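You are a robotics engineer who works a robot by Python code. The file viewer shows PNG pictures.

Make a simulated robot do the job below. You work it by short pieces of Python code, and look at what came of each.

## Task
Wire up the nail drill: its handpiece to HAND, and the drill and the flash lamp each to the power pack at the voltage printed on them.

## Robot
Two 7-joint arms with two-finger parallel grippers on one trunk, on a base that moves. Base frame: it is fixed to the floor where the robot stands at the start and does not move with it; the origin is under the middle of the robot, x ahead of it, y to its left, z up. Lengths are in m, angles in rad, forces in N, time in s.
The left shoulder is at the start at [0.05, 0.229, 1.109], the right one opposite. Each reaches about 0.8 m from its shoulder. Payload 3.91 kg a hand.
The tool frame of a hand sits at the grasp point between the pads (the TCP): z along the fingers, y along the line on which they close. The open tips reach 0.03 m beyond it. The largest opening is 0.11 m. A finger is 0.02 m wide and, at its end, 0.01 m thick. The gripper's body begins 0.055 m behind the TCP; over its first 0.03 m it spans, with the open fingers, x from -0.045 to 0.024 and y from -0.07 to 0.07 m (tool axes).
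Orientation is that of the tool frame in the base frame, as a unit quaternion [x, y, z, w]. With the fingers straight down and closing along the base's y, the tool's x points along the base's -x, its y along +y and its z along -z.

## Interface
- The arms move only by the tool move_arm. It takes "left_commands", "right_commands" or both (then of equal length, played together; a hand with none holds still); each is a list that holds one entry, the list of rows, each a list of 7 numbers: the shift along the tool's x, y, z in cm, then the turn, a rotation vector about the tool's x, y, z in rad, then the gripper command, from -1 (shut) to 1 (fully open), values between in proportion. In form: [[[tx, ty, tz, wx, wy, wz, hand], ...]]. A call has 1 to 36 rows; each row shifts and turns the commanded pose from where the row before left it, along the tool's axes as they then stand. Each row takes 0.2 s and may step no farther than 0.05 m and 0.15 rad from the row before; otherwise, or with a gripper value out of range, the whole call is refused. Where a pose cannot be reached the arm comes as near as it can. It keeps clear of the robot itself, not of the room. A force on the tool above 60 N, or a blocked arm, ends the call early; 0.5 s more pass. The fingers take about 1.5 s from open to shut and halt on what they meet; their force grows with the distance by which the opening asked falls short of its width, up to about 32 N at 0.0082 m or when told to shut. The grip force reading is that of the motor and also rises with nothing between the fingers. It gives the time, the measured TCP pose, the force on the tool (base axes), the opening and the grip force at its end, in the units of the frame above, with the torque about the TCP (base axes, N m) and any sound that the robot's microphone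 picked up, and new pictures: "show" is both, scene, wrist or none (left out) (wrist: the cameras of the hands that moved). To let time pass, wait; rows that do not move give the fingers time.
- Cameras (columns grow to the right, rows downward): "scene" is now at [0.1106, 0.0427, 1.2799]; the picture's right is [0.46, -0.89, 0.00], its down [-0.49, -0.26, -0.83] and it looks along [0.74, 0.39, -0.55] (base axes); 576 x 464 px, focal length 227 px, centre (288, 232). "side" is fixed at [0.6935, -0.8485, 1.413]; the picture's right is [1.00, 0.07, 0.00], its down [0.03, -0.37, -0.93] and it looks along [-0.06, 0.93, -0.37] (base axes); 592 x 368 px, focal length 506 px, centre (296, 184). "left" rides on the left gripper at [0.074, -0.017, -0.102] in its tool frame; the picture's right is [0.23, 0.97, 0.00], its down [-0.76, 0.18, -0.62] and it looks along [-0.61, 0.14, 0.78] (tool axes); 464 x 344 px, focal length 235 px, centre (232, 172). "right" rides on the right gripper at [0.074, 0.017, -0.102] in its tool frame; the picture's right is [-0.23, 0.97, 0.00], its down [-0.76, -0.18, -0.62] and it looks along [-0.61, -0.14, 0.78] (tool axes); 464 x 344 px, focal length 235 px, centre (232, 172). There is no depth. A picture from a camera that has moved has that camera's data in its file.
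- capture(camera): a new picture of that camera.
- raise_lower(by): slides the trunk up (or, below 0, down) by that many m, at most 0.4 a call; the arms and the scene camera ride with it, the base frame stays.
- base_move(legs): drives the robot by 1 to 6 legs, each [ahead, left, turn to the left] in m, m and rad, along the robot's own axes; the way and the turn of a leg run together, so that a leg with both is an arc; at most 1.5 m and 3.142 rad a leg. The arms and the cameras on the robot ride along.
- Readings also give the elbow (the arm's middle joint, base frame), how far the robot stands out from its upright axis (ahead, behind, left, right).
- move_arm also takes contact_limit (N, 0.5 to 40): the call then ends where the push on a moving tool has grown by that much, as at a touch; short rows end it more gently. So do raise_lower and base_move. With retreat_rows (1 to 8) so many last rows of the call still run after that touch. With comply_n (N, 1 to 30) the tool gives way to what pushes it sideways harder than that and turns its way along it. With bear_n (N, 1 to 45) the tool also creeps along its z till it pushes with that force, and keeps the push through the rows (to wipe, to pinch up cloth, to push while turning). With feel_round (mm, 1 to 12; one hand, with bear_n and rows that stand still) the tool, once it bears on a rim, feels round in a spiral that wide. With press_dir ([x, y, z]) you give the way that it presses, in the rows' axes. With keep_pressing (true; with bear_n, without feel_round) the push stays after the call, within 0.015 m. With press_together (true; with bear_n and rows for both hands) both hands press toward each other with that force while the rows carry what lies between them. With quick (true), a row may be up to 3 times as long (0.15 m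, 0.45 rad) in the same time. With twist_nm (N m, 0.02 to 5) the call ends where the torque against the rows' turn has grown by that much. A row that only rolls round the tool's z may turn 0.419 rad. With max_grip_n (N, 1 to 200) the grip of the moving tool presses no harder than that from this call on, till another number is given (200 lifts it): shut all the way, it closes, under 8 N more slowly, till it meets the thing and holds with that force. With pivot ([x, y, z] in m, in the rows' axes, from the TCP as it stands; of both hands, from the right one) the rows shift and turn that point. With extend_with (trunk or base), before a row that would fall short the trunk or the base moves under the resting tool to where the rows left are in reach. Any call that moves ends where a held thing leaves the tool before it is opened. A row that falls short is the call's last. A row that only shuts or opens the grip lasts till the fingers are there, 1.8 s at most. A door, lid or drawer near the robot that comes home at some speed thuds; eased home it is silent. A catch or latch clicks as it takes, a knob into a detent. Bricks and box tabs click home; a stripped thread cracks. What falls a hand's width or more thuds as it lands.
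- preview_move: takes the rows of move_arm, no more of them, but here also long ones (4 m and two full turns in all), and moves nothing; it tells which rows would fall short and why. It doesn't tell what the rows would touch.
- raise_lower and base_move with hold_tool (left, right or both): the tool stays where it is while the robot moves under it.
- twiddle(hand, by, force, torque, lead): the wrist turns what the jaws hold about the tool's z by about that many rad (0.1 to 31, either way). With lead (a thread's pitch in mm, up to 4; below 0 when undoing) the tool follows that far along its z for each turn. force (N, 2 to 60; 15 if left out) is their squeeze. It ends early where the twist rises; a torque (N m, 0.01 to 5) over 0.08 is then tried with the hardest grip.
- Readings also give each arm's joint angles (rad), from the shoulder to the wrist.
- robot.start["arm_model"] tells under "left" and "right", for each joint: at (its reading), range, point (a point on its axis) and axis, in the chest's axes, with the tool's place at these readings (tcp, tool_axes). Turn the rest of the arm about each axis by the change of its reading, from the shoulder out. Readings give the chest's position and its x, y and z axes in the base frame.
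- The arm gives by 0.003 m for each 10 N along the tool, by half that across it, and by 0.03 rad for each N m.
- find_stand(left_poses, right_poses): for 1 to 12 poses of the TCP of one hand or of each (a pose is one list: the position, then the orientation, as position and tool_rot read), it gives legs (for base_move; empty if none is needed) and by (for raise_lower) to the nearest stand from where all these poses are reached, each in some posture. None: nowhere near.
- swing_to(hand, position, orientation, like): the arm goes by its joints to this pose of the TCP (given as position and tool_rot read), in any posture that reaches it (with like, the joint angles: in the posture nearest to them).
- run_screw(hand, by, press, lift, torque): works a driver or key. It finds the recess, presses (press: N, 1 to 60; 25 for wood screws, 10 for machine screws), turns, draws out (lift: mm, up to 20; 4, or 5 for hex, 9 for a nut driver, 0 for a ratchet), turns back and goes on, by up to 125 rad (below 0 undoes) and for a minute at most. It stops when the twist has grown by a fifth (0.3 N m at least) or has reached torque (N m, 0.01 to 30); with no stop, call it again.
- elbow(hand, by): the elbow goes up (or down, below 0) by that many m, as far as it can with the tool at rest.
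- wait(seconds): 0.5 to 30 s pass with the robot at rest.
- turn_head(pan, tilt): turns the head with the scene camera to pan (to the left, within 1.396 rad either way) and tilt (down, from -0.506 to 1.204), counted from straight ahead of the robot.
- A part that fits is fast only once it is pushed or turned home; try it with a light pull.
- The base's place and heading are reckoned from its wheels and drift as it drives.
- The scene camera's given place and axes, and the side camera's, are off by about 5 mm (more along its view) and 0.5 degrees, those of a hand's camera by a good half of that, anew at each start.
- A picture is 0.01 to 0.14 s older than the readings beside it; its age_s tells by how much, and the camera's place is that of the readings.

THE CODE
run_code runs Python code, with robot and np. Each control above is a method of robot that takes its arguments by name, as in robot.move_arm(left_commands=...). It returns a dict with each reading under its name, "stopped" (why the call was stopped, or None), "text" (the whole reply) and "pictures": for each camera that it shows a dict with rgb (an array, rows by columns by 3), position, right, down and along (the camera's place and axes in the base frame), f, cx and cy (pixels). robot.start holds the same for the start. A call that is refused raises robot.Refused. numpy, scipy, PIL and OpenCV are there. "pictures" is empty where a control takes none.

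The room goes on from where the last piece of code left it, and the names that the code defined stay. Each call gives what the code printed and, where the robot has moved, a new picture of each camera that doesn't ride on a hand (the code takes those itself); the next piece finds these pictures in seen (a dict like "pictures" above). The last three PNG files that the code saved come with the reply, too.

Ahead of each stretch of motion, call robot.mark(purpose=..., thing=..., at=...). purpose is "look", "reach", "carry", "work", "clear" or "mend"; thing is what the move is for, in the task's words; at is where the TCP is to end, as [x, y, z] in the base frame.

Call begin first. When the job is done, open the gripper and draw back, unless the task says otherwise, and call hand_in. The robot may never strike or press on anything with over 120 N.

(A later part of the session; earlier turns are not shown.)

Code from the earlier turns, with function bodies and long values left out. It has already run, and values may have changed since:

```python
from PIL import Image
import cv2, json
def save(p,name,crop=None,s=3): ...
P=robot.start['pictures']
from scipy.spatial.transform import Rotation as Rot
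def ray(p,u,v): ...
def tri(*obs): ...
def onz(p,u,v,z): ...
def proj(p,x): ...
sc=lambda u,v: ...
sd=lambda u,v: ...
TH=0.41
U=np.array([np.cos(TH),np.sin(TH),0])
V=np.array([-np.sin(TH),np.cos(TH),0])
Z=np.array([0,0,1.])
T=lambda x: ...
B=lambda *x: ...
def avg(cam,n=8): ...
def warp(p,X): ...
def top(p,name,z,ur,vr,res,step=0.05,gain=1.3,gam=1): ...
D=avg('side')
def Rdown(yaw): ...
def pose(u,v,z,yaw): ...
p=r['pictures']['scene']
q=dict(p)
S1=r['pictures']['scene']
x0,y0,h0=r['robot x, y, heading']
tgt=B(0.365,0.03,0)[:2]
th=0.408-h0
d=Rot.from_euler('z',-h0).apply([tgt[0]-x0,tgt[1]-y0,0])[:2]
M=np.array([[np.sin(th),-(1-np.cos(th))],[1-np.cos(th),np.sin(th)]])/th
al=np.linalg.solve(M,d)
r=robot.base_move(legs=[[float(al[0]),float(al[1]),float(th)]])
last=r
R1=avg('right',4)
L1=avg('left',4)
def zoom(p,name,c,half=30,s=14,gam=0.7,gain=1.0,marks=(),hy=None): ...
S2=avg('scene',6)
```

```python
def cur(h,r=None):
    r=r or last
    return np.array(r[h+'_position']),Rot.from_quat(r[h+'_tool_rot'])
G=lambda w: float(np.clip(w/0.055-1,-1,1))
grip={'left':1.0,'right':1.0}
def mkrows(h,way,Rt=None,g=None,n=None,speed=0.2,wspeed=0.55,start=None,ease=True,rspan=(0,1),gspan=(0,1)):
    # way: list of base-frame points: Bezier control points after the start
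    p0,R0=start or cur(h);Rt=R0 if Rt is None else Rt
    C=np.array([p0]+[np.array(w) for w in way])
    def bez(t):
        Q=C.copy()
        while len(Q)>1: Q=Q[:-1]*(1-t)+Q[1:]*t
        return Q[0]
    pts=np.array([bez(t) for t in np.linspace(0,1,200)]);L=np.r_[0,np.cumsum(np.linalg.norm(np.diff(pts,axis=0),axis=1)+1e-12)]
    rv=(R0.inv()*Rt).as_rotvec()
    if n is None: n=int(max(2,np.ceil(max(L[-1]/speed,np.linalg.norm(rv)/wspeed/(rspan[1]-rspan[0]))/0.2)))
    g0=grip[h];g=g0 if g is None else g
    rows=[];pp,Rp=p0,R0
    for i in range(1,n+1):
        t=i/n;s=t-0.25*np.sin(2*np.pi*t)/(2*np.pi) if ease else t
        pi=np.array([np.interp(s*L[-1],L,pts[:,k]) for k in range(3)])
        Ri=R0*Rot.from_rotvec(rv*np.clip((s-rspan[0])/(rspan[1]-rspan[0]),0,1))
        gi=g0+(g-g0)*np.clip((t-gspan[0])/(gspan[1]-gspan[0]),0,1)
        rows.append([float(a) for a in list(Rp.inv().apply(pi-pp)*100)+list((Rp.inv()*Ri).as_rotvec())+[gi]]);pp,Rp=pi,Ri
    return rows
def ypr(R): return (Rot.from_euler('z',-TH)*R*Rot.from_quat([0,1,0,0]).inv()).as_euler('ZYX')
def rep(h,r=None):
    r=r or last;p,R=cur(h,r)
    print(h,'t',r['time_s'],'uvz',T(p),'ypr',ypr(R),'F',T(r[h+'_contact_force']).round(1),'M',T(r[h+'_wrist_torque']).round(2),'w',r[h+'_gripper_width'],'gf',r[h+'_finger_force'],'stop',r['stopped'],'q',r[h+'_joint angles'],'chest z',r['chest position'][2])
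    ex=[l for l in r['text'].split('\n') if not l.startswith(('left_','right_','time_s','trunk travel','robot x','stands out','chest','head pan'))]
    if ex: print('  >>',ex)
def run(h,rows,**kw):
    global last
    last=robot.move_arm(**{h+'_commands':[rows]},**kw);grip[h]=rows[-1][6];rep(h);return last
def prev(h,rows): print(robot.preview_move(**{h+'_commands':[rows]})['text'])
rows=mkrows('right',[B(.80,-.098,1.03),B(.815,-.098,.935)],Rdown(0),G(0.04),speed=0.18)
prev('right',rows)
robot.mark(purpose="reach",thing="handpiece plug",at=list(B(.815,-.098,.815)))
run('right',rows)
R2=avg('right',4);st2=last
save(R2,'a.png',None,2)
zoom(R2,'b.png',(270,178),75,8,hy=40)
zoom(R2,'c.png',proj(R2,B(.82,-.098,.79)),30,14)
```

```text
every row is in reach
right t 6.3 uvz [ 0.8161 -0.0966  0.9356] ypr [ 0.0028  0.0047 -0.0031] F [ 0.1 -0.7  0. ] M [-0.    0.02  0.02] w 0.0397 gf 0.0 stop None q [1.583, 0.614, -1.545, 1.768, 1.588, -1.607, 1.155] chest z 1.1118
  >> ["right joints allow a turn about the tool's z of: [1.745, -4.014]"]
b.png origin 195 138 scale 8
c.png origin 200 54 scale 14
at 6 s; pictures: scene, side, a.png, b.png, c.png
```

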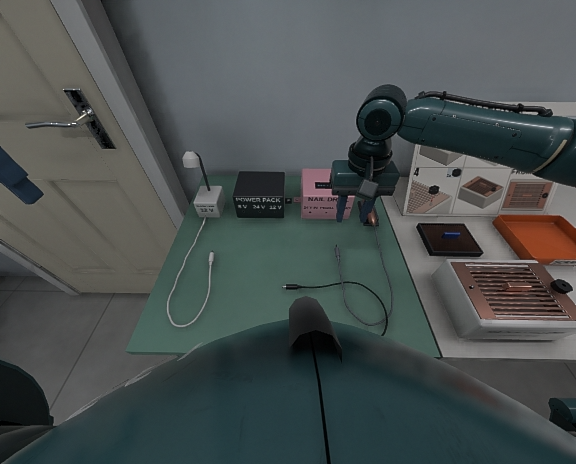

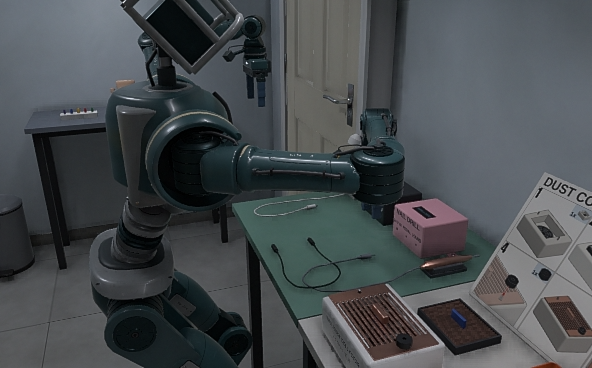

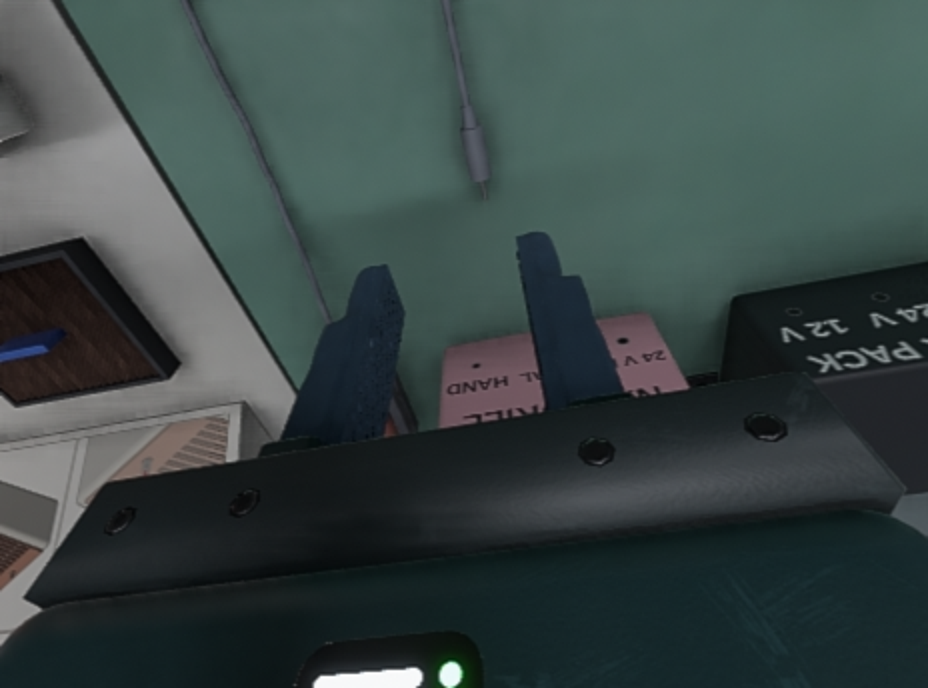

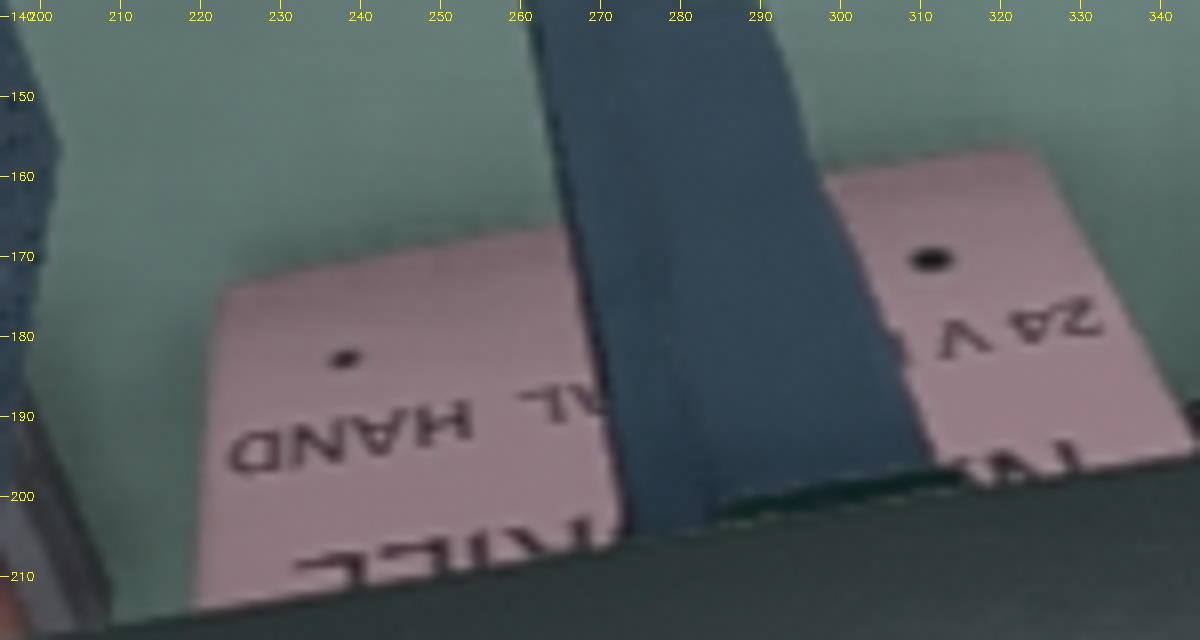

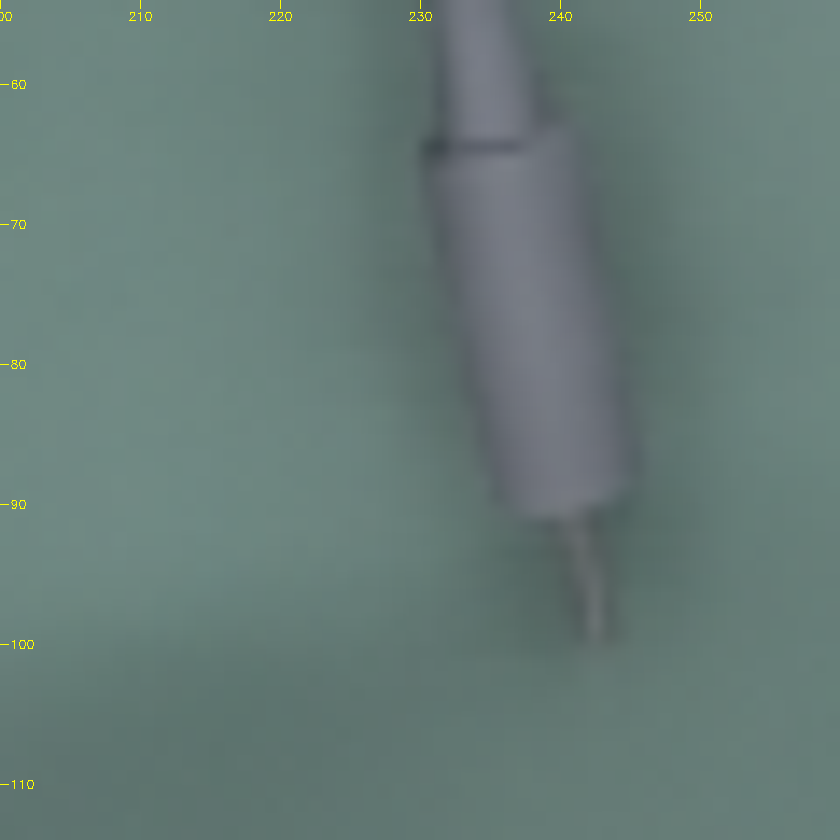

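```python
def blob(p,c,rad=4,dark=True):
    g=np.asarray(p['rgb'],float).mean(2)
    c=np.array(c,float)
    for it in range(4):
        yy,xx=np.mgrid[0:g.shape[0],0:g.shape[1]]+0.5
        rr=np.hypot(xx-c[0],yy-c[1]);ring=(rr>rad)&(rr<rad+1.5)
        bg=np.median(g[ring]);w=(bg-g) if dark else (g-bg)
        w=np.where(rr<=rad,w,0);w=np.clip(w-0.15*w.max(),0,None)
        c=np.array([(w*xx).sum(),(w*yy).sum()])/w.sum()
    return c
a1=lambda x,y:(153+x/7,145+y/7)
obs={'HAND':[(R1,*blob(R1,a1(150,482),2.5)),(R2,*blob(R2,(238.1,182.8),3.5))],
'IN':[(R1,*blob(R1,a1(422,437),2.7)),(R2,*blob(R2,(311.3,170.4),4))],
'drBR':[(R1,*a1(108,432)),(R2,222.4,173.6)],'drBL':[(R1,*a1(497,370)),(R2,324.5,156)],
'tip':[(R1,*a1(130,193)),(R2,242.8,100)],
'12':[(R1,*a1(727,388)),(R2,397,156)],'24':[(R1,*a1(875,364)),(R2,440,148.5)],'ppBR':[(R1,*a1(656,345)),(R2,366.3,148)]}
for k,o in obs.items():
    x,e=tri(*o);print(k,T(x),e,[np.round(a[1:],2) for a in o])
def toolpt(h,st,x): p,R=cur(h,st);return p+R.apply(x)
def fmarks(h,st,p):
    w=st[h+'_gripper_width']/2
    return [proj(p,toolpt(h,st,[x,s*(w+t),z])) for x in(-.01,.01) for s in(-1,1) for t,z in((0,0.03),(0.01,0.03),(0,0),(0,-0.03))]
zoom(R2,'a.png',(232,160),85,7,marks=fmarks('right',st2,R2),hy=60)
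st1=r
zoom(R1,'b.png',(232,150),140,4,marks=fmarks('right',st1,R1),hy=70)
zoom(R2,'c.png',(410,155),52,11,hy=30,gam=0.5)
p,R=cur('right');print(R.inv().apply(R2['position']-p),R.inv().apply(R2['along']))
```

```text
HAND [ 0.9312 -0.1137  0.8184] [0.0012, 0.0012] [array([174.37, 213.81]), array([238.19, 182.94])]
IN [ 0.9352 -0.0243  0.8142] [0.0013, 0.0013] [array([213.46, 207.46]), array([311.47, 170.49])]
drBR [ 0.9343 -0.1356  0.7898] [0.0011, 0.0011] [array([168.43, 206.71]), array([222.4, 173.6])]
drBL [ 0.9369 -0.0014  0.7882] [0.0011, 0.0011] [array([224.  , 197.86]), array([324.5, 156. ])]
tip [ 0.8393 -0.0886  0.7912] [0.0004, 0.0004] [array([171.57, 172.57]), array([242.8, 100. ])]
12 [0.9366 0.0724 0.8128] [0.0011, 0.0011] [array([256.86, 200.43]), array([397, 156])]
24 [0.937  0.118  0.8122] [0.0012, 0.0012] [array([278., 197.]), array([440. , 148.5])]
ppBR [0.9389 0.0508 0.7857] [0.0018, 0.0018] [array([246.71, 194.29]), array([366.3, 148. ])]
a.png origin 147 100 scale 7
b.png origin 92 80 scale 4
c.png origin 358 125 scale 11
[ 0.0737  0.0191 -0.1013] [-0.6068 -0.1427  0.7819]
at 6 s; pictures: a.png, b.png, c.png
```

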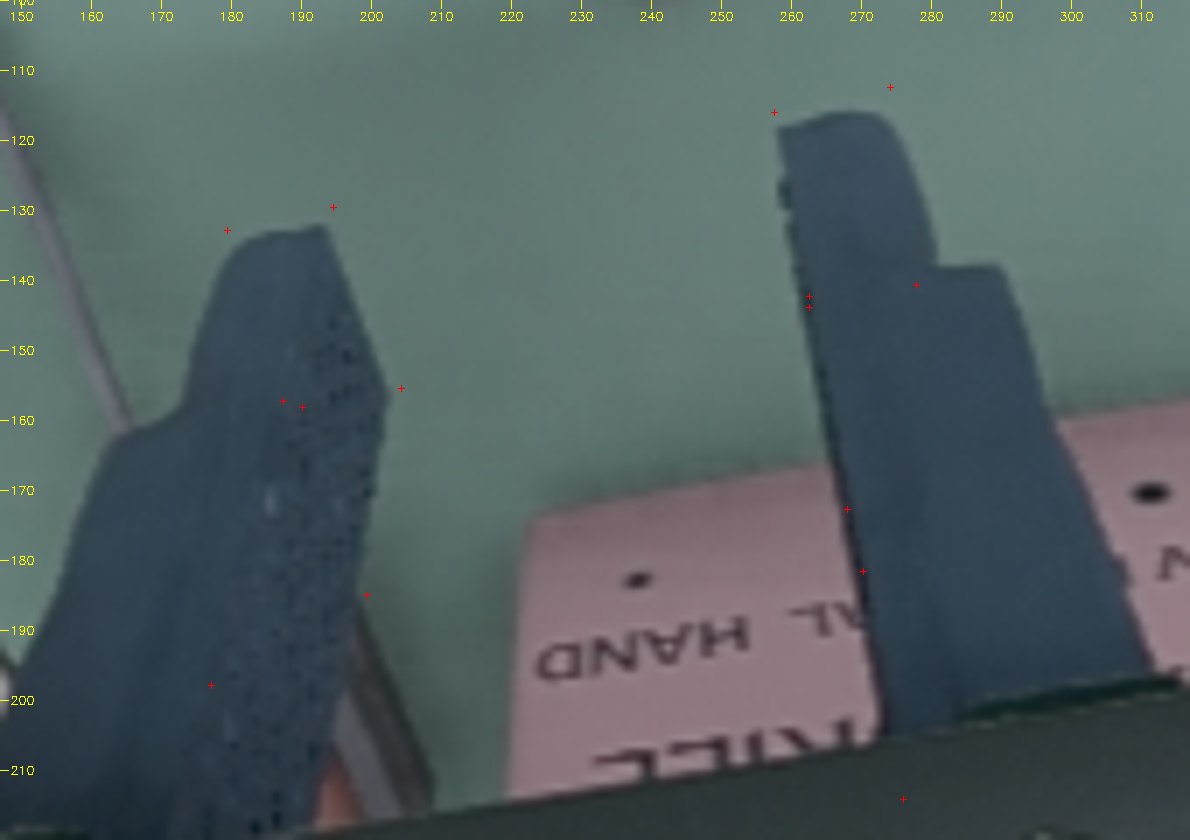

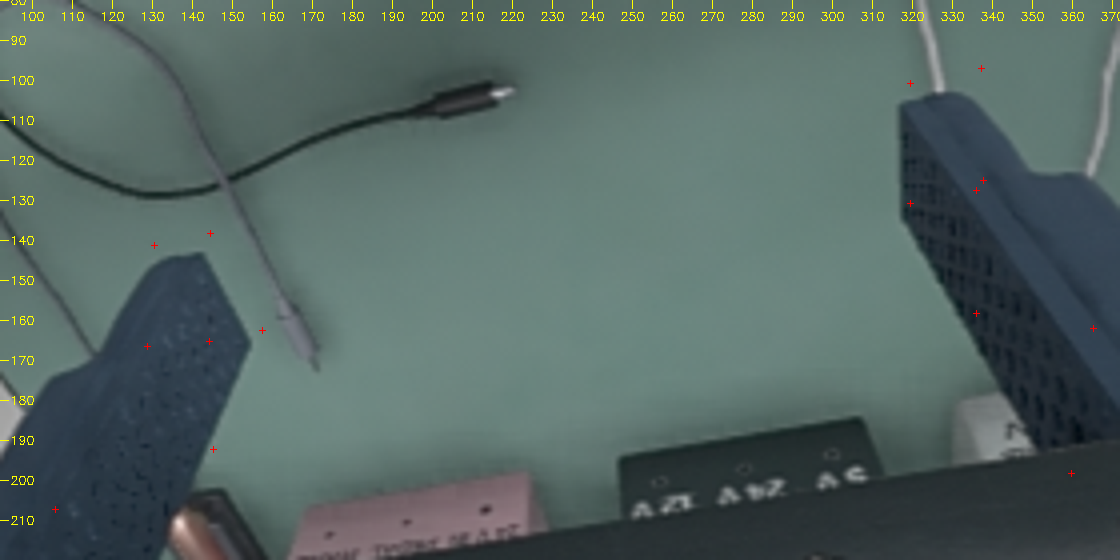

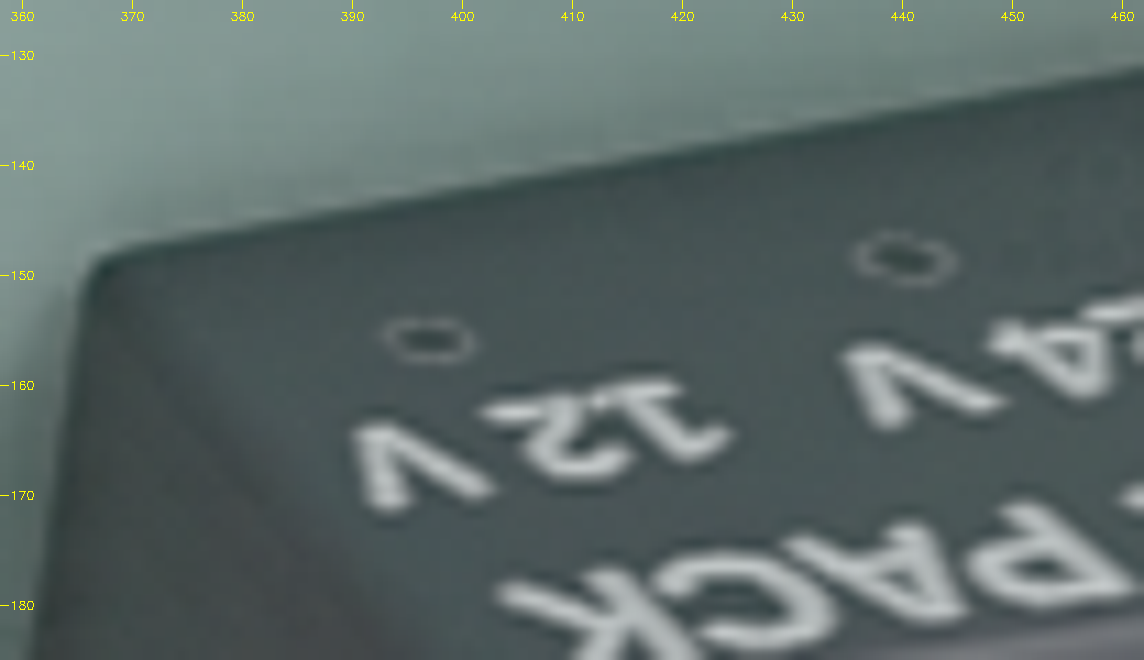

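```python
def camR(p):
    M=np.c_[p['right'],p['down'],p['along']];u,s,vt=np.linalg.svd(M);return Rot.from_matrix(u@vt)
for a,b in[(P['right'],P['left']),(R1,L1),(P['right'],S1),(R1,S2)]:
    print(camR(a).inv().apply(b['position']-a['position']),(camR(a).inv()*camR(b)).as_rotvec(),a['position'][2],b['position'][2])
for h,st,p in[('right',robot.start,P['right']),('right',st1,R1),('right',st2,R2),('left',robot.start,P['left']),('left',st1,L1)]:
    x,R=cur(h,st);print(h,R.inv().apply(p['position']-x),(R.inv()*camR(p)).as_matrix().T.ravel())
AM=robot.start['arm_model']
def fk(h,q):
    m=AM[h];R=Rot.identity();t=np.zeros(3)
    for i in range(7):
        ax=np.array(m['axis'][i]);ax/=np.linalg.norm(ax);pt=np.array(m['point'][i])
        Ri=Rot.from_rotvec(ax*(q[i]-m['at'][i]));ti=pt-Ri.apply(pt)
        t=t+R.apply(ti);R=R*Ri
    return t+R.apply(m['tcp']),R*Rot.from_matrix(np.array(m['tool_axes']).T)
for st,p in[(robot.start,P['right']),(st1,R1),(st2,R2)]:
    x,R=fk('right',st['right_joint angles']);C=Rot.from_matrix(np.array(st['chest axes']).T)
    x=C.apply(x)+st['chest position'];R=C*R
    print(T(x),T(st['right_position']),ypr(R),R.inv().apply(p['position']-x),st['chest position'],st['robot x, y, heading'])
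print(S2['position'],seen['scene']['position'],seen['side']['position'],D['position'])
```

```text
[ 0.298  -0.0032 -0.0443] [-0.0007  0.2872 -0.3608] 1.1702 1.2026
[ 0.2958 -0.0029 -0.0435] [ 0.0014  0.287  -0.3591] 1.1717 1.2041
[-0.0931 -0.0082 -0.1173] [0.2206 0.0681 2.9567] 1.1702 1.2568
[-0.0943 -0.0091 -0.1165] [0.2178 0.0678 2.9573] 1.1717 1.2569
right [ 0.0736  0.0158 -0.1018] [-0.2291  0.9734  0.0008 -0.7605 -0.1785 -0.6243 -0.6076 -0.1436  0.7812]
right [ 0.0732  0.0175 -0.1024] [-0.2268  0.9739 -0.0008 -0.7604 -0.1776 -0.6247 -0.6086 -0.141   0.7809]
right [ 0.0737  0.0191 -0.1013] [-0.2293  0.9734 -0.0003 -0.761  -0.1795 -0.6234 -0.6069 -0.1427  0.7819]
left [ 0.074  -0.0162 -0.1016] [ 0.228   0.9737  0.0018 -0.7603  0.1792 -0.6244 -0.6083  0.141   0.7811]
left [ 0.0735 -0.0179 -0.1003] [ 0.227   0.9739 -0.0008 -0.7612  0.1769 -0.6239 -0.6075  0.1422  0.7815]
[ 0.2809 -0.0629  1.0689] [ 0.2813 -0.0607  1.0684] [-0.4101 -0.0015 -0.    ] [ 0.074   0.018  -0.1014] [-0.0005, -0.0013, 1.1093] [-0.0016, 0.0026, -0.005]
[0.6432 0.0846 1.0701] [0.6429 0.0845 1.0693] [ 0.0055 -0.002  -0.0001] [ 0.0733  0.0177 -0.1017] [0.3199, 0.169, 1.1105] [0.3179, 0.1687, 0.414]
[ 0.8167 -0.097   0.9349] [ 0.8161 -0.0966  0.9356] [ 0.0033  0.0033 -0.0052] [ 0.0741  0.0193 -0.1021] [0.3215, 0.1696, 1.1118] [0.3184, 0.1691, 0.414]
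[0.4206 0.2131 1.2569] [0.4213 0.2139 1.2597] [ 0.6935 -0.8485  1.413 ] [ 0.6935 -0.8485  1.413 ]
at 6 s; pictures: none, as the robot has not moved
```

```python
im=np.vstack([np.hstack([zoom(R1,None,(146,155),20,12),zoom(R1,None,(322,120),20,12)]),np.hstack([zoom(R2,None,(194,145),20,12),zoom(R2,None,(264,130),20,12)])])
Image.fromarray(im).save('a.png')
def onu(p,px,py,u):
    o,d=ray(p,px,py);return o+d*(u-o@U)/(d@U)
def front(p,name,u,vr,zr,res,step=0.01,gain=1.0,gam=0.6):
    zs=np.arange(zr[1],zr[0],-res);vs=np.arange(vr[1],vr[0],-res)
    X=zs[:,None,None]*Z+vs[None,:,None]*V+u*U
    im=np.clip(255*(warp(p,X)/255)**gam*gain,0,255).astype(np.uint8)
    for z in np.arange(np.ceil(zr[0]/step)*step,zr[1],step):
        r=int(round((zr[1]-z)/res));cv2.putText(im,'%.3f'%z,(2,r+4),0,0.35,(255,255,0),1)
        for v in np.arange(np.ceil(vr[0]/step)*step,vr[1],step):
            c=int(round((vr[1]-v)/res));cv2.drawMarker(im,(c,r),(255,255,0),0,3,1)
    for v in np.arange(np.ceil(vr[0]/step)*step,vr[1],step):
        c=int(round((vr[1]-v)/res));cv2.putText(im,'%d'%round(v*1000),(c-12,12),0,0.35,(255,255,0),1)
    if name: Image.fromarray(im).save(name)
    return im
S3=avg('scene',4)
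Image.fromarray(np.vstack([front(p,None,0.936,(-.16,.2),(.775,.88),0.0003) for p in(R1,R2,S3)])).save('b.png')
```

```text
at 6 s; pictures: a.png, b.png
```

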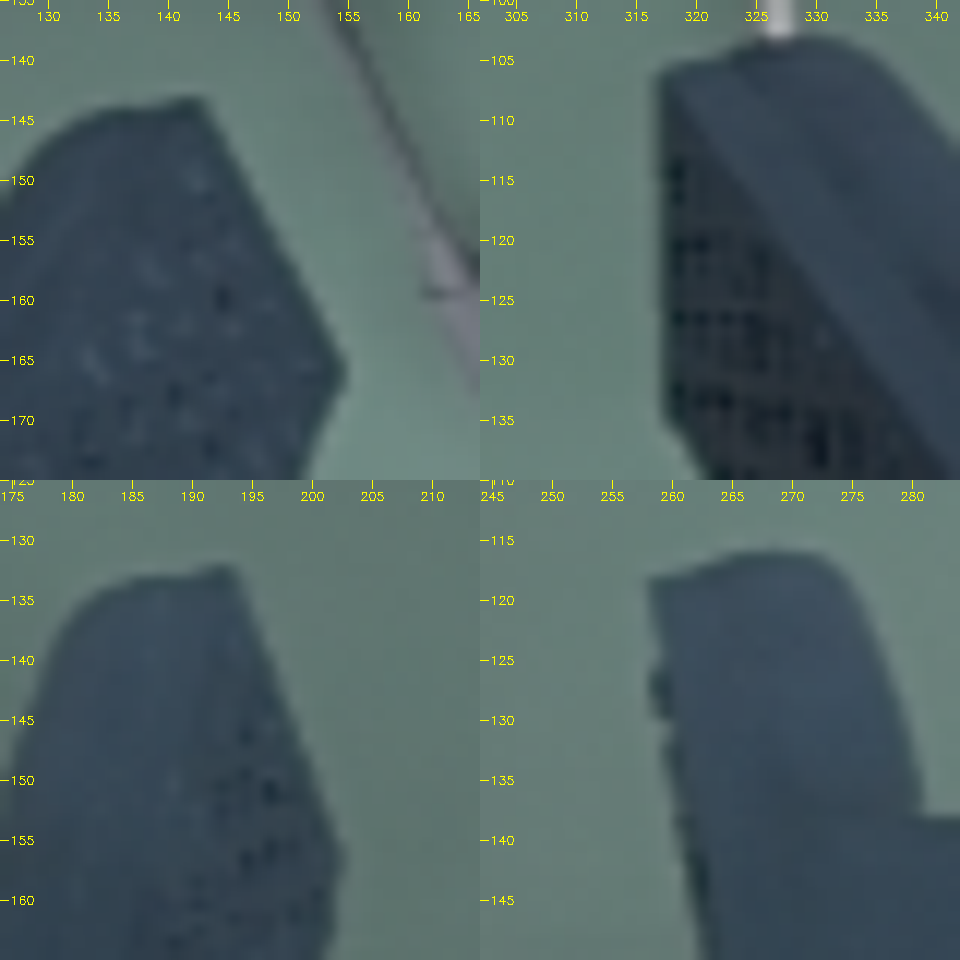

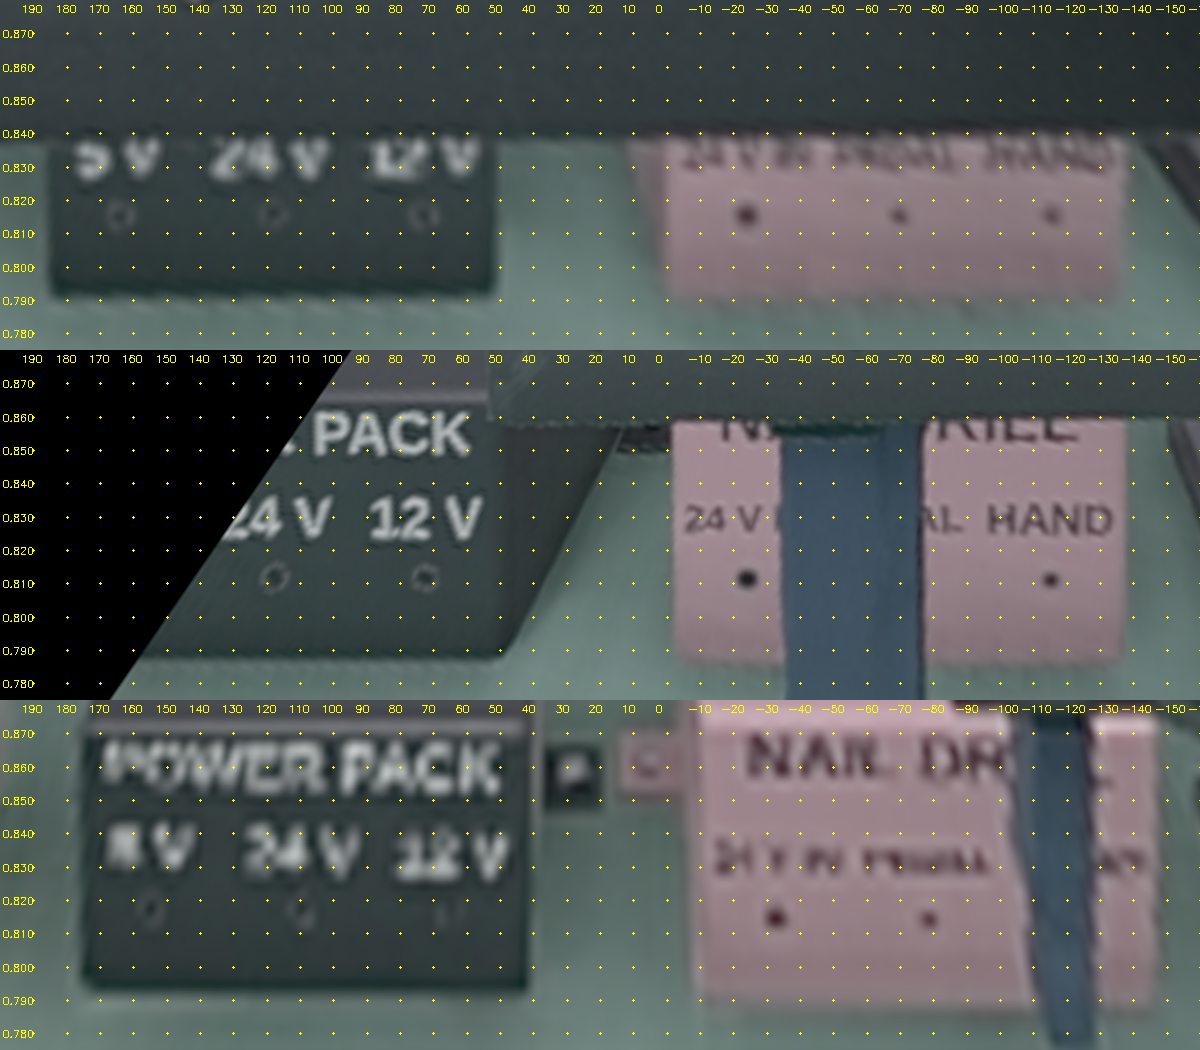

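```python
from scipy.optimize import least_squares
views={}
def addview(n,h,st,p): views[n]=dict(h=h,st=st,p=p)
addview('R1','right',st1,R1);addview('R2','right',st2,R2);addview('L1','left',st1,L1)
def nominal(h):
    s=1 if h=='right' else -1
    M=np.array([[-0.228*s,0.9737,0],[-0.7607,-0.1782*s,-0.6242],[-0.6078,-0.1423*s,0.7813]]).T
    u,_,vt=np.linalg.svd(M);return np.array([0.0737,0.0173*s,-0.1016]),Rot.from_matrix(u@vt)
def est(h,st,p):
    t,Rm=nominal(h);x,R=cur(h,st);R2_=camR(p)*Rm.inv()
    Ra=Rot.concatenate([R,R2_]).mean();x2=p['position']-Ra.apply(t)
    return (x+x2)/2,Ra
fing={'right':[(0.11,1,-1,143.1,143.0),(0.11,-1,-1,155.1,166.1),(0.11,1,1,316.75,106.1),(0.11,-1,1,317.25,135),(0.0398,1,-1,193.6,132),(0.0398,-1,-1,202.8,156.7),(0.0398,1,1,257.8,118.25)],'left':[]}
OB=[]
for k,o in obs.items():
    for n,a in zip(('R1','R2'),o): OB.append((n,k,a[1],a[2],0.25 if k in('HAND','IN','12','24') else 0.8))
OB+=[('R1','PEDAL',*blob(R1,a1(285,460),2.5),0.25),('R1','5',*a1(1029,340),0.3)]
SOCK={'HAND':(0,-1),'PEDAL':(0,0),'IN':(0,1),'12':(1,-1),'24':(1,0),'5':(1,1)}
extra=[]
def pin(x): return np.array([232+235.4*x[0]/x[2],172+235.4*x[1]/x[2]])
def solve(verbose=True):
    global mount,W,VP,geo
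    names=sorted({o[1] for o in OB}-set(SOCK));vn=list(views)
    E={n:est(v['h'],v['st'],v['p']) for n,v in views.items()}
    init=[]
    for k in names:
        oo=[(views[o[0]]['p'],o[2],o[3]) for o in OB if o[1]==k];init+=list(tri(*oo)[0] if len(oo)>1 else onz(*oo[0],0.79))
    x0=np.r_[np.zeros(12),0.01,0.0,[0.936,-0.069,0.118,0.813,0.0,0.045],np.zeros(6*len(vn)),init]
    def unpack(x):
        m={}
        for i,h in enumerate(('right','left')):
            t,R=nominal(h);m[h]=(t+x[6*i:6*i+3],R*Rot.from_rotvec(x[6*i+3:6*i+6]))
        u0,vd,vp,z,a,sp=x[14:20];W={}
        for k,(b,j) in SOCK.items():
            v=(vd,vp)[b]+j*sp;W[k]=B(u0-a*v,v,z)
        VP={n:(E[n][0]+x[20+6*i:23+6*i],E[n][1]*Rot.from_rotvec(x[23+6*i:26+6*i])) for i,n in enumerate(vn)}
        o=20+6*len(vn)
        for i,k in enumerate(names): W[k]=x[o+3*i:o+3*i+3]
        return m,W,VP
    def res(x):
        m,W,VP=unpack(x);r=[]
        for n,k,a,b,s in OB:
            t,R=m[views[n]['h']];p,Rt=VP[n];r+=list((pin(R.inv().apply(Rt.inv().apply(W[k]-p)-t))-(a,b))/s)
        for h in fing:
            t,R=m[h]
            for w,sx,sy,a,b in fing[h]: r+=list((pin(R.inv().apply(np.array([sx*x[12],sy*(w/2+x[13]),0.03])-t))-(a,b))/0.4)
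        for f in extra: r+=list(np.atleast_1d(f(m,W,VP)))
        r+=list(x[:12]/np.tile([.002]*3+[.004]*3,2))+[(x[12]-.01)/.0005,x[13]/.0004,(x[19]-.045)/.0003,x[18]/0.01]
        r+=list(x[20:20+6*len(vn)]/np.tile([.0005]*3+[.001]*3,len(vn)))
        return np.array(r)
    s=least_squares(res,x0,x_scale=0.001);x=s.x;sd_=np.sqrt(np.diag(np.linalg.pinv(s.jac.T@s.jac)))
    mount,W,VP=unpack(x);geo=x[14:20]
    if verbose:
        print('cost',s.cost,'n',len(s.fun)-len(x),'mount',x[:14],'\n sd',sd_[:14],'\ngeo',x[14:20],sd_[14:20])
        for k in W: print(k,T(W[k]))
        print([(o[0],o[1],s.fun[2*i:2*i+2].round(1)) for i,o in enumerate(OB) if np.abs(s.fun[2*i:2*i+2]).max()>1.5]);print(s.fun[2*len(OB):2*len(OB)+2*sum(map(len,fing.values()))].round(1))
def cam(n):
    v=views[n];p,Rt=VP[n] if n in VP else est(v['h'],v['st'],v['p']);t,R=mount[v['h']];M=(Rt*R).as_matrix()
    q=dict(v['p']);q.update(position=p+Rt.apply(t),right=M[:,0],down=M[:,1],along=M[:,2]);return q
solve()
top(cam('R2'),'a.png',0.79,(0.77,0.86),(-0.13,-0.05),0.0001,0.01,gain=1.8)
```

```text
cost 9.303935183176481 n 34 mount [ 0.0013  0.0019 -0.0007  0.0051  0.0032 -0.0007 -0.      0.     -0.
  0.      0.      0.      0.0098  0.0005] 
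 sd [0.0005 0.0004 0.0007 0.0027 0.0022 0.0019 0.002  0.002  0.002  0.004
 0.004  0.004  0.0001 0.0002] 
geo [ 0.9342 -0.0671  0.1214  0.8114 -0.0018  0.0455] [0.0011 0.0007 0.0009 0.0014 0.0029 0.0002]
HAND [ 0.934  -0.1127  0.8114]
PEDAL [ 0.9341 -0.0671  0.8114]
IN [ 0.9342 -0.0216  0.8114]
12 [0.9344 0.0758 0.8114]
24 [0.9345 0.1214 0.8114]
5 [0.9346 0.1669 0.8114]
drBL [0.9358 0.0018 0.7854]
drBR [ 0.9366 -0.135   0.7829]
ppBR [0.9368 0.0542 0.7834]
tip [ 0.839  -0.0869  0.786 ]
[]
[-1.2 -0.3  0.4  0.3  0.2 -0.3 -0.4 -1.   0.6  0.1  0.8  0.4 -0.3  0.7]
at 6 s; pictures: a.png
```

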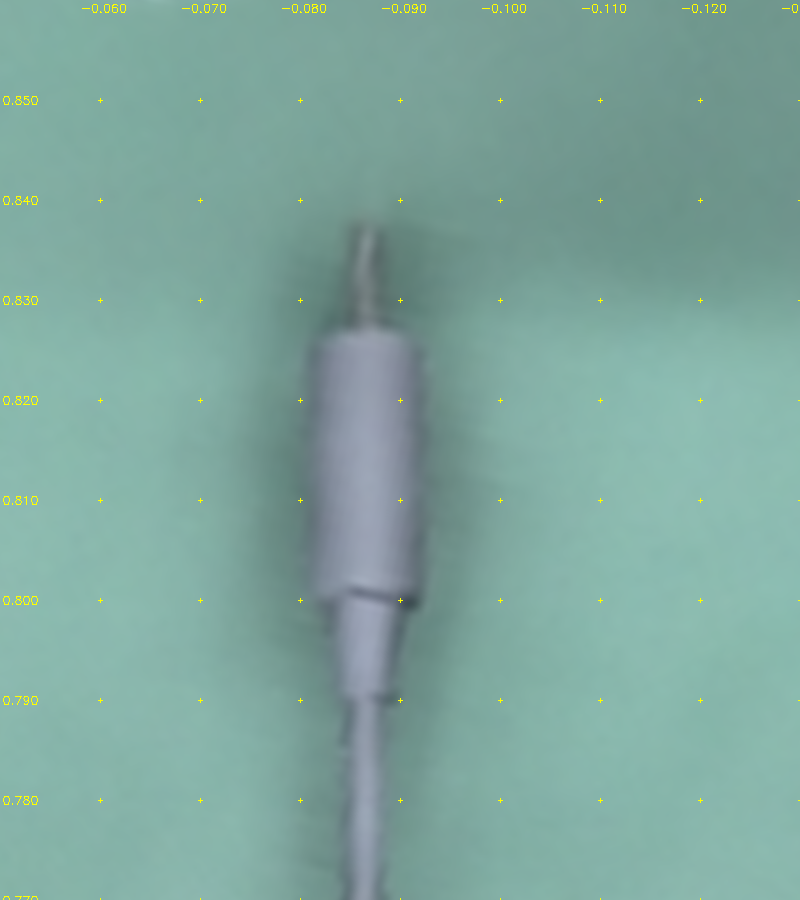

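```python
def now(h,name=None):
    p=avg(h,3)
    if name: addview(name,h,last,p)
    x,R=est(h,last,p);print('est',T(x),ypr(R));return x,R
rows=mkrows('right',[B(.8095,-.0867,.828)],Rdown(0),G(0.03),speed=0.1,start=VP['R2'])
run('right',rows)
e=now('right','R3')
c=cam('R3')
top(c,'a.png',0.79,(0.77,0.86),(-0.13,-0.05),0.0001,0.01,gain=1.8)
zoom(c,'b.png',proj(c,B(.82,-.0867,.79)),45,10,marks=[proj(c,W['tip'])])
```

```text
right t 8.0 uvz [ 0.8099 -0.0886  0.8271] ypr [ 0.0009 -0.0032  0.0055] F [ 0.1 -0.5  0.1] M [-0.    0.02 -0.01] w 0.0297 gf 0.1 stop None q [1.419, 0.592, -1.667, 1.752, 1.412, -1.412, 1.183] chest z 1.1082
  >> ["right joints allow a turn about the tool's z of: [1.745, -4.189]"]
est [ 0.8099 -0.0888  0.8277] [ 0.0005 -0.0028  0.0042]
b.png origin 190 100 scale 10
at 8 s; pictures: scene, side, a.png, b.png
```

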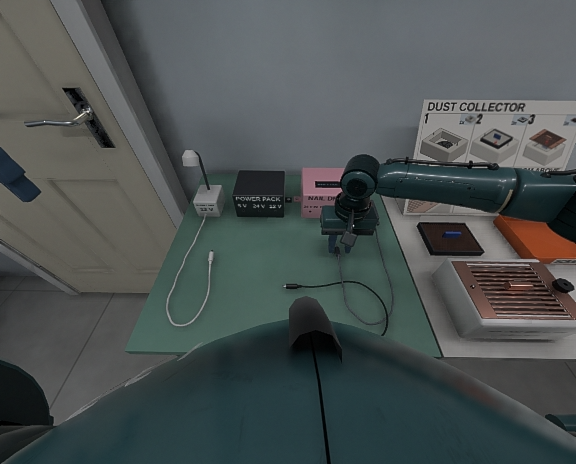

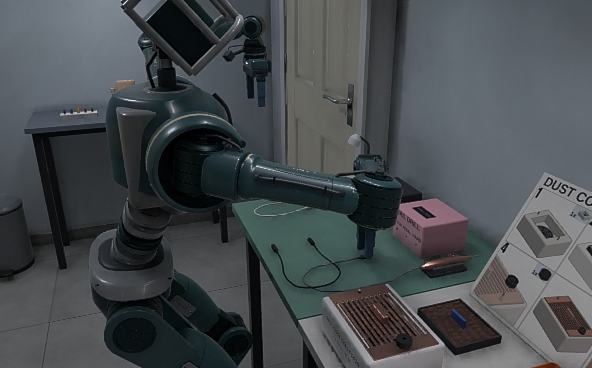

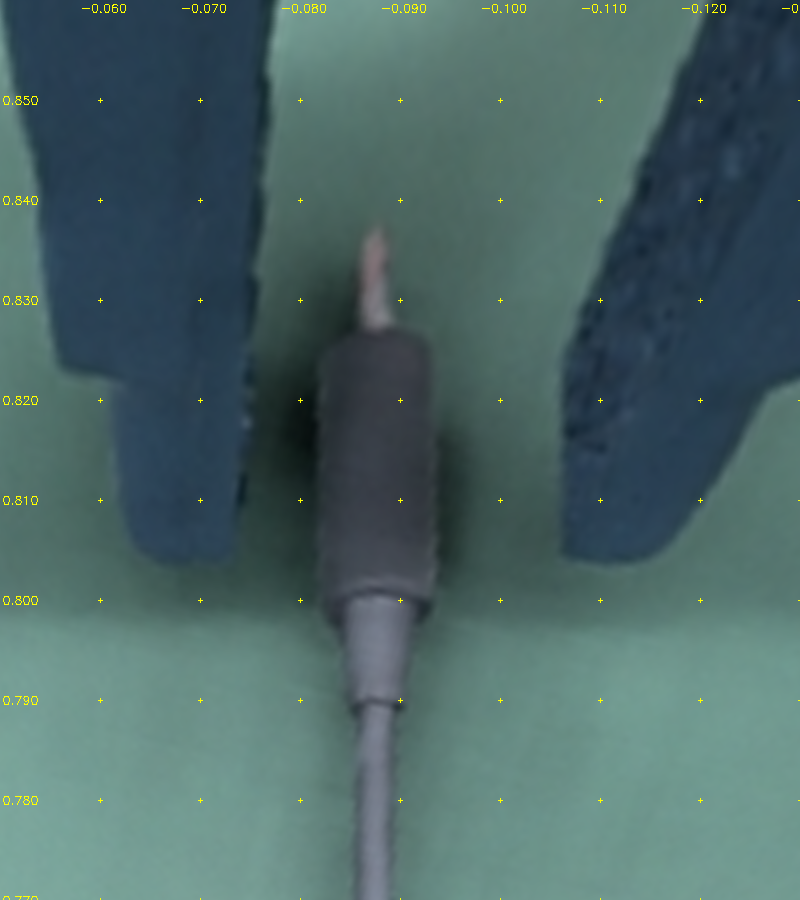

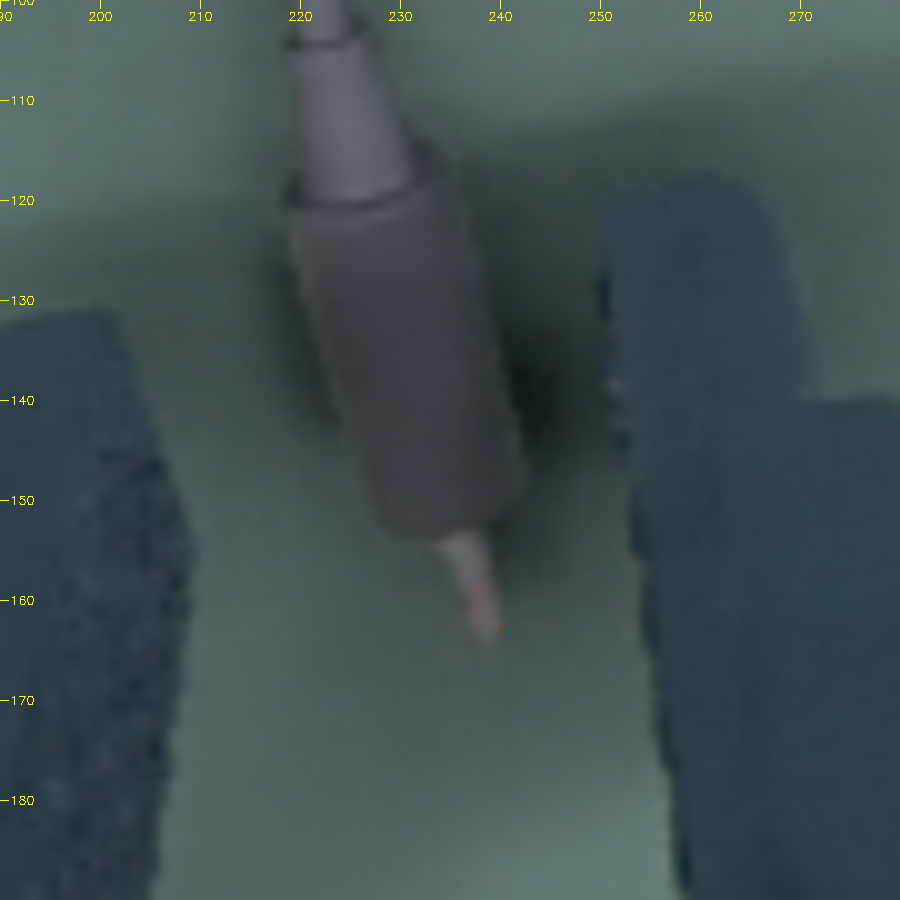

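```python
def step(h,duvz,dypr=(0,0,0),n=3,g=None,R=None):
    # small shift in table axes, split in n equal rows
    R=R if R is not None else cur(h)[1]
    d=R.inv().apply(B(*duvz))*100/n;w=R.inv().apply(B(dypr[2],dypr[1],dypr[0]))/n
    return [[float(a) for a in list(d)+list(w)+[grip[h] if g is None else g]] for i in range(n)]
run('right',step('right',(-.0012,.001,-.0127),(0,.002,-.003),3),contact_limit=3)
e=now('right','R4')
run('right',[[0,0,0,0,0,0,-1]])
e=now('right','R5')
c=cam('R5')
Image.fromarray(np.hstack([top(cam(n),None,0.789,(0.78,0.85),(-0.115,-0.06),0.0001,0.01,gain=2.0) for n in('R4','R5')])).save('a.png')
zoom(c,'b.png',(232,145),45,10)
```

```text
right t 8.9 uvz [ 0.808  -0.0877  0.815 ] ypr [ 0.0009 -0.0012  0.0059] F [0.4 0.  0.2] M [-0.01 -0.02 -0.01] w 0.0297 gf 0.0 stop None q [1.396, 0.585, -1.677, 1.742, 1.389, -1.393, 1.183] chest z 1.1081
  >> ["right joints allow a turn about the tool's z of: [1.745, -4.189]"]
est [ 0.8082 -0.0877  0.8147] [ 0.0015 -0.0006  0.0047]
right t 9.7 uvz [ 0.8085 -0.0872  0.8139] ypr [ 0.0028 -0.0024  0.0015] F [-0.2 -0.   0.6] M [0.   0.01 0.01] w 0.0103 gf 32.3 stop None q [1.396, 0.581, -1.677, 1.738, 1.388, -1.396, 1.185] chest z 1.1081
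  >> ["right joints allow a turn about the tool's z of: [1.745, -4.189]"]
est [ 0.8078 -0.0874  0.8144] [ 0.0033 -0.0016  0.0005]
b.png origin 187 100 scale 10
at 10 s; pictures: scene, side, a.png, b.png
```

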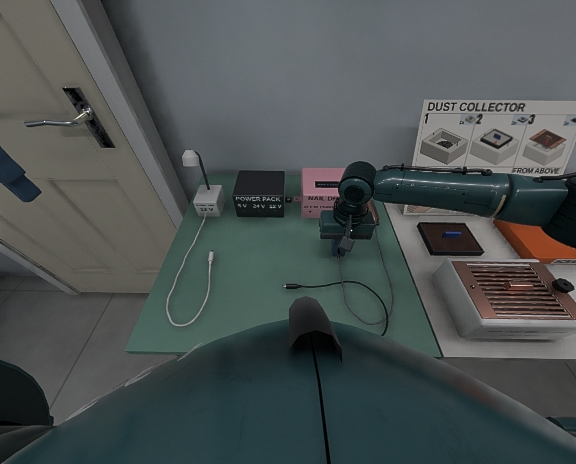

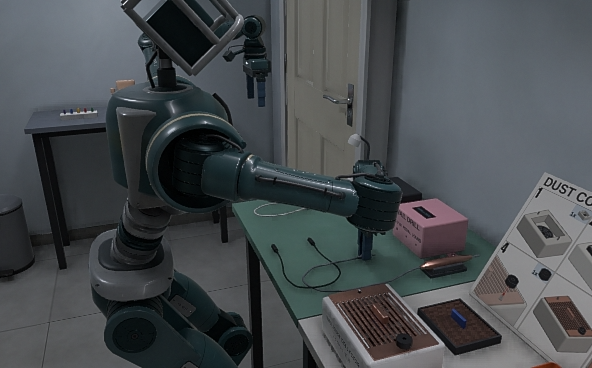

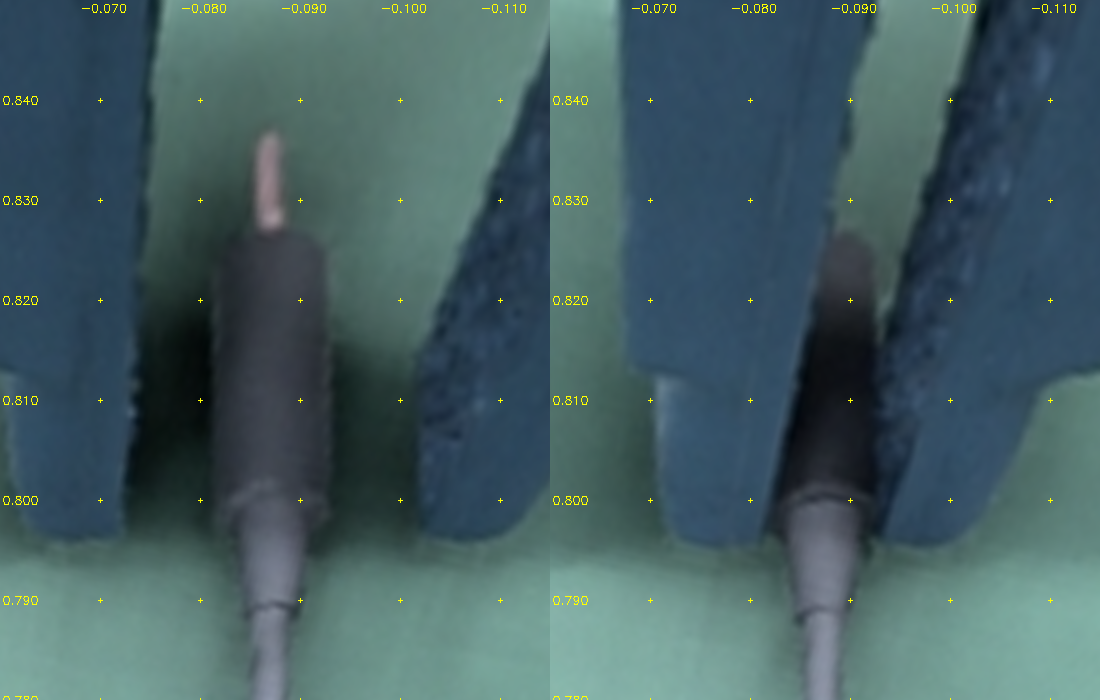

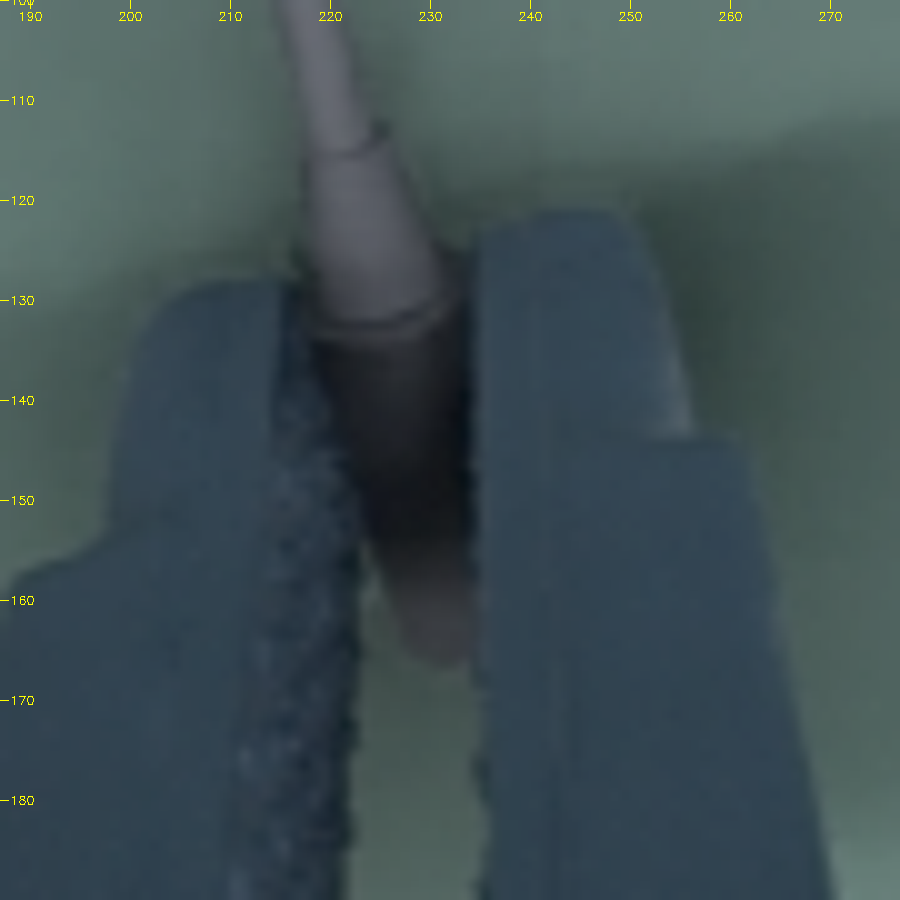

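```python
robot.mark(purpose="carry",thing="handpiece plug",at=list(B(.905,-.1127,.837)))
rows=mkrows('right',[B(.812,-.089,.842),B(.892,-.1045,.837)],Rdown(0),-1,speed=0.07,start=e)
run('right',rows)
e=now('right','R6')
c=cam('R6')
save(c,'a.png',None,2)
zoom(c,'b.png',(232,160),50,9,marks=[proj(c,W['HAND'])])
front(c,'c.png',0.934,(-.15,.02),(.775,.85),0.00015)
print({k:proj(c,W[k]) for k in SOCK})
```

```text
right t 11.5 uvz [ 0.8913 -0.1042  0.837 ] ypr [-0.0074  0.      0.    ] F [-0.5 -0.7 -0.2] M [-0.03 -0.02 -0.01] w 0.0103 gf 32.2 stop None q [1.428, 0.485, -1.609, 1.379, 1.466, -1.443, 0.915] chest z 1.1081
  >> ["right joints allow a turn about the tool's z of: [2.094, -3.84]"]
est [ 0.892  -0.1042  0.8379] [-0.0065  0.0012  0.0006]
b.png origin 182 110 scale 9
{'HAND': array([231.3164, 191.4568]), 'PEDAL': array([292.9707, 180.6476]), 'IN': array([359.4773, 168.9878]), '12': array([520.8246, 140.7006]), '24': array([606.9286, 125.605 ]), '5': array([701.1269, 109.0903])}
at 12 s; pictures: scene, side, a.png, b.png, c.png
```

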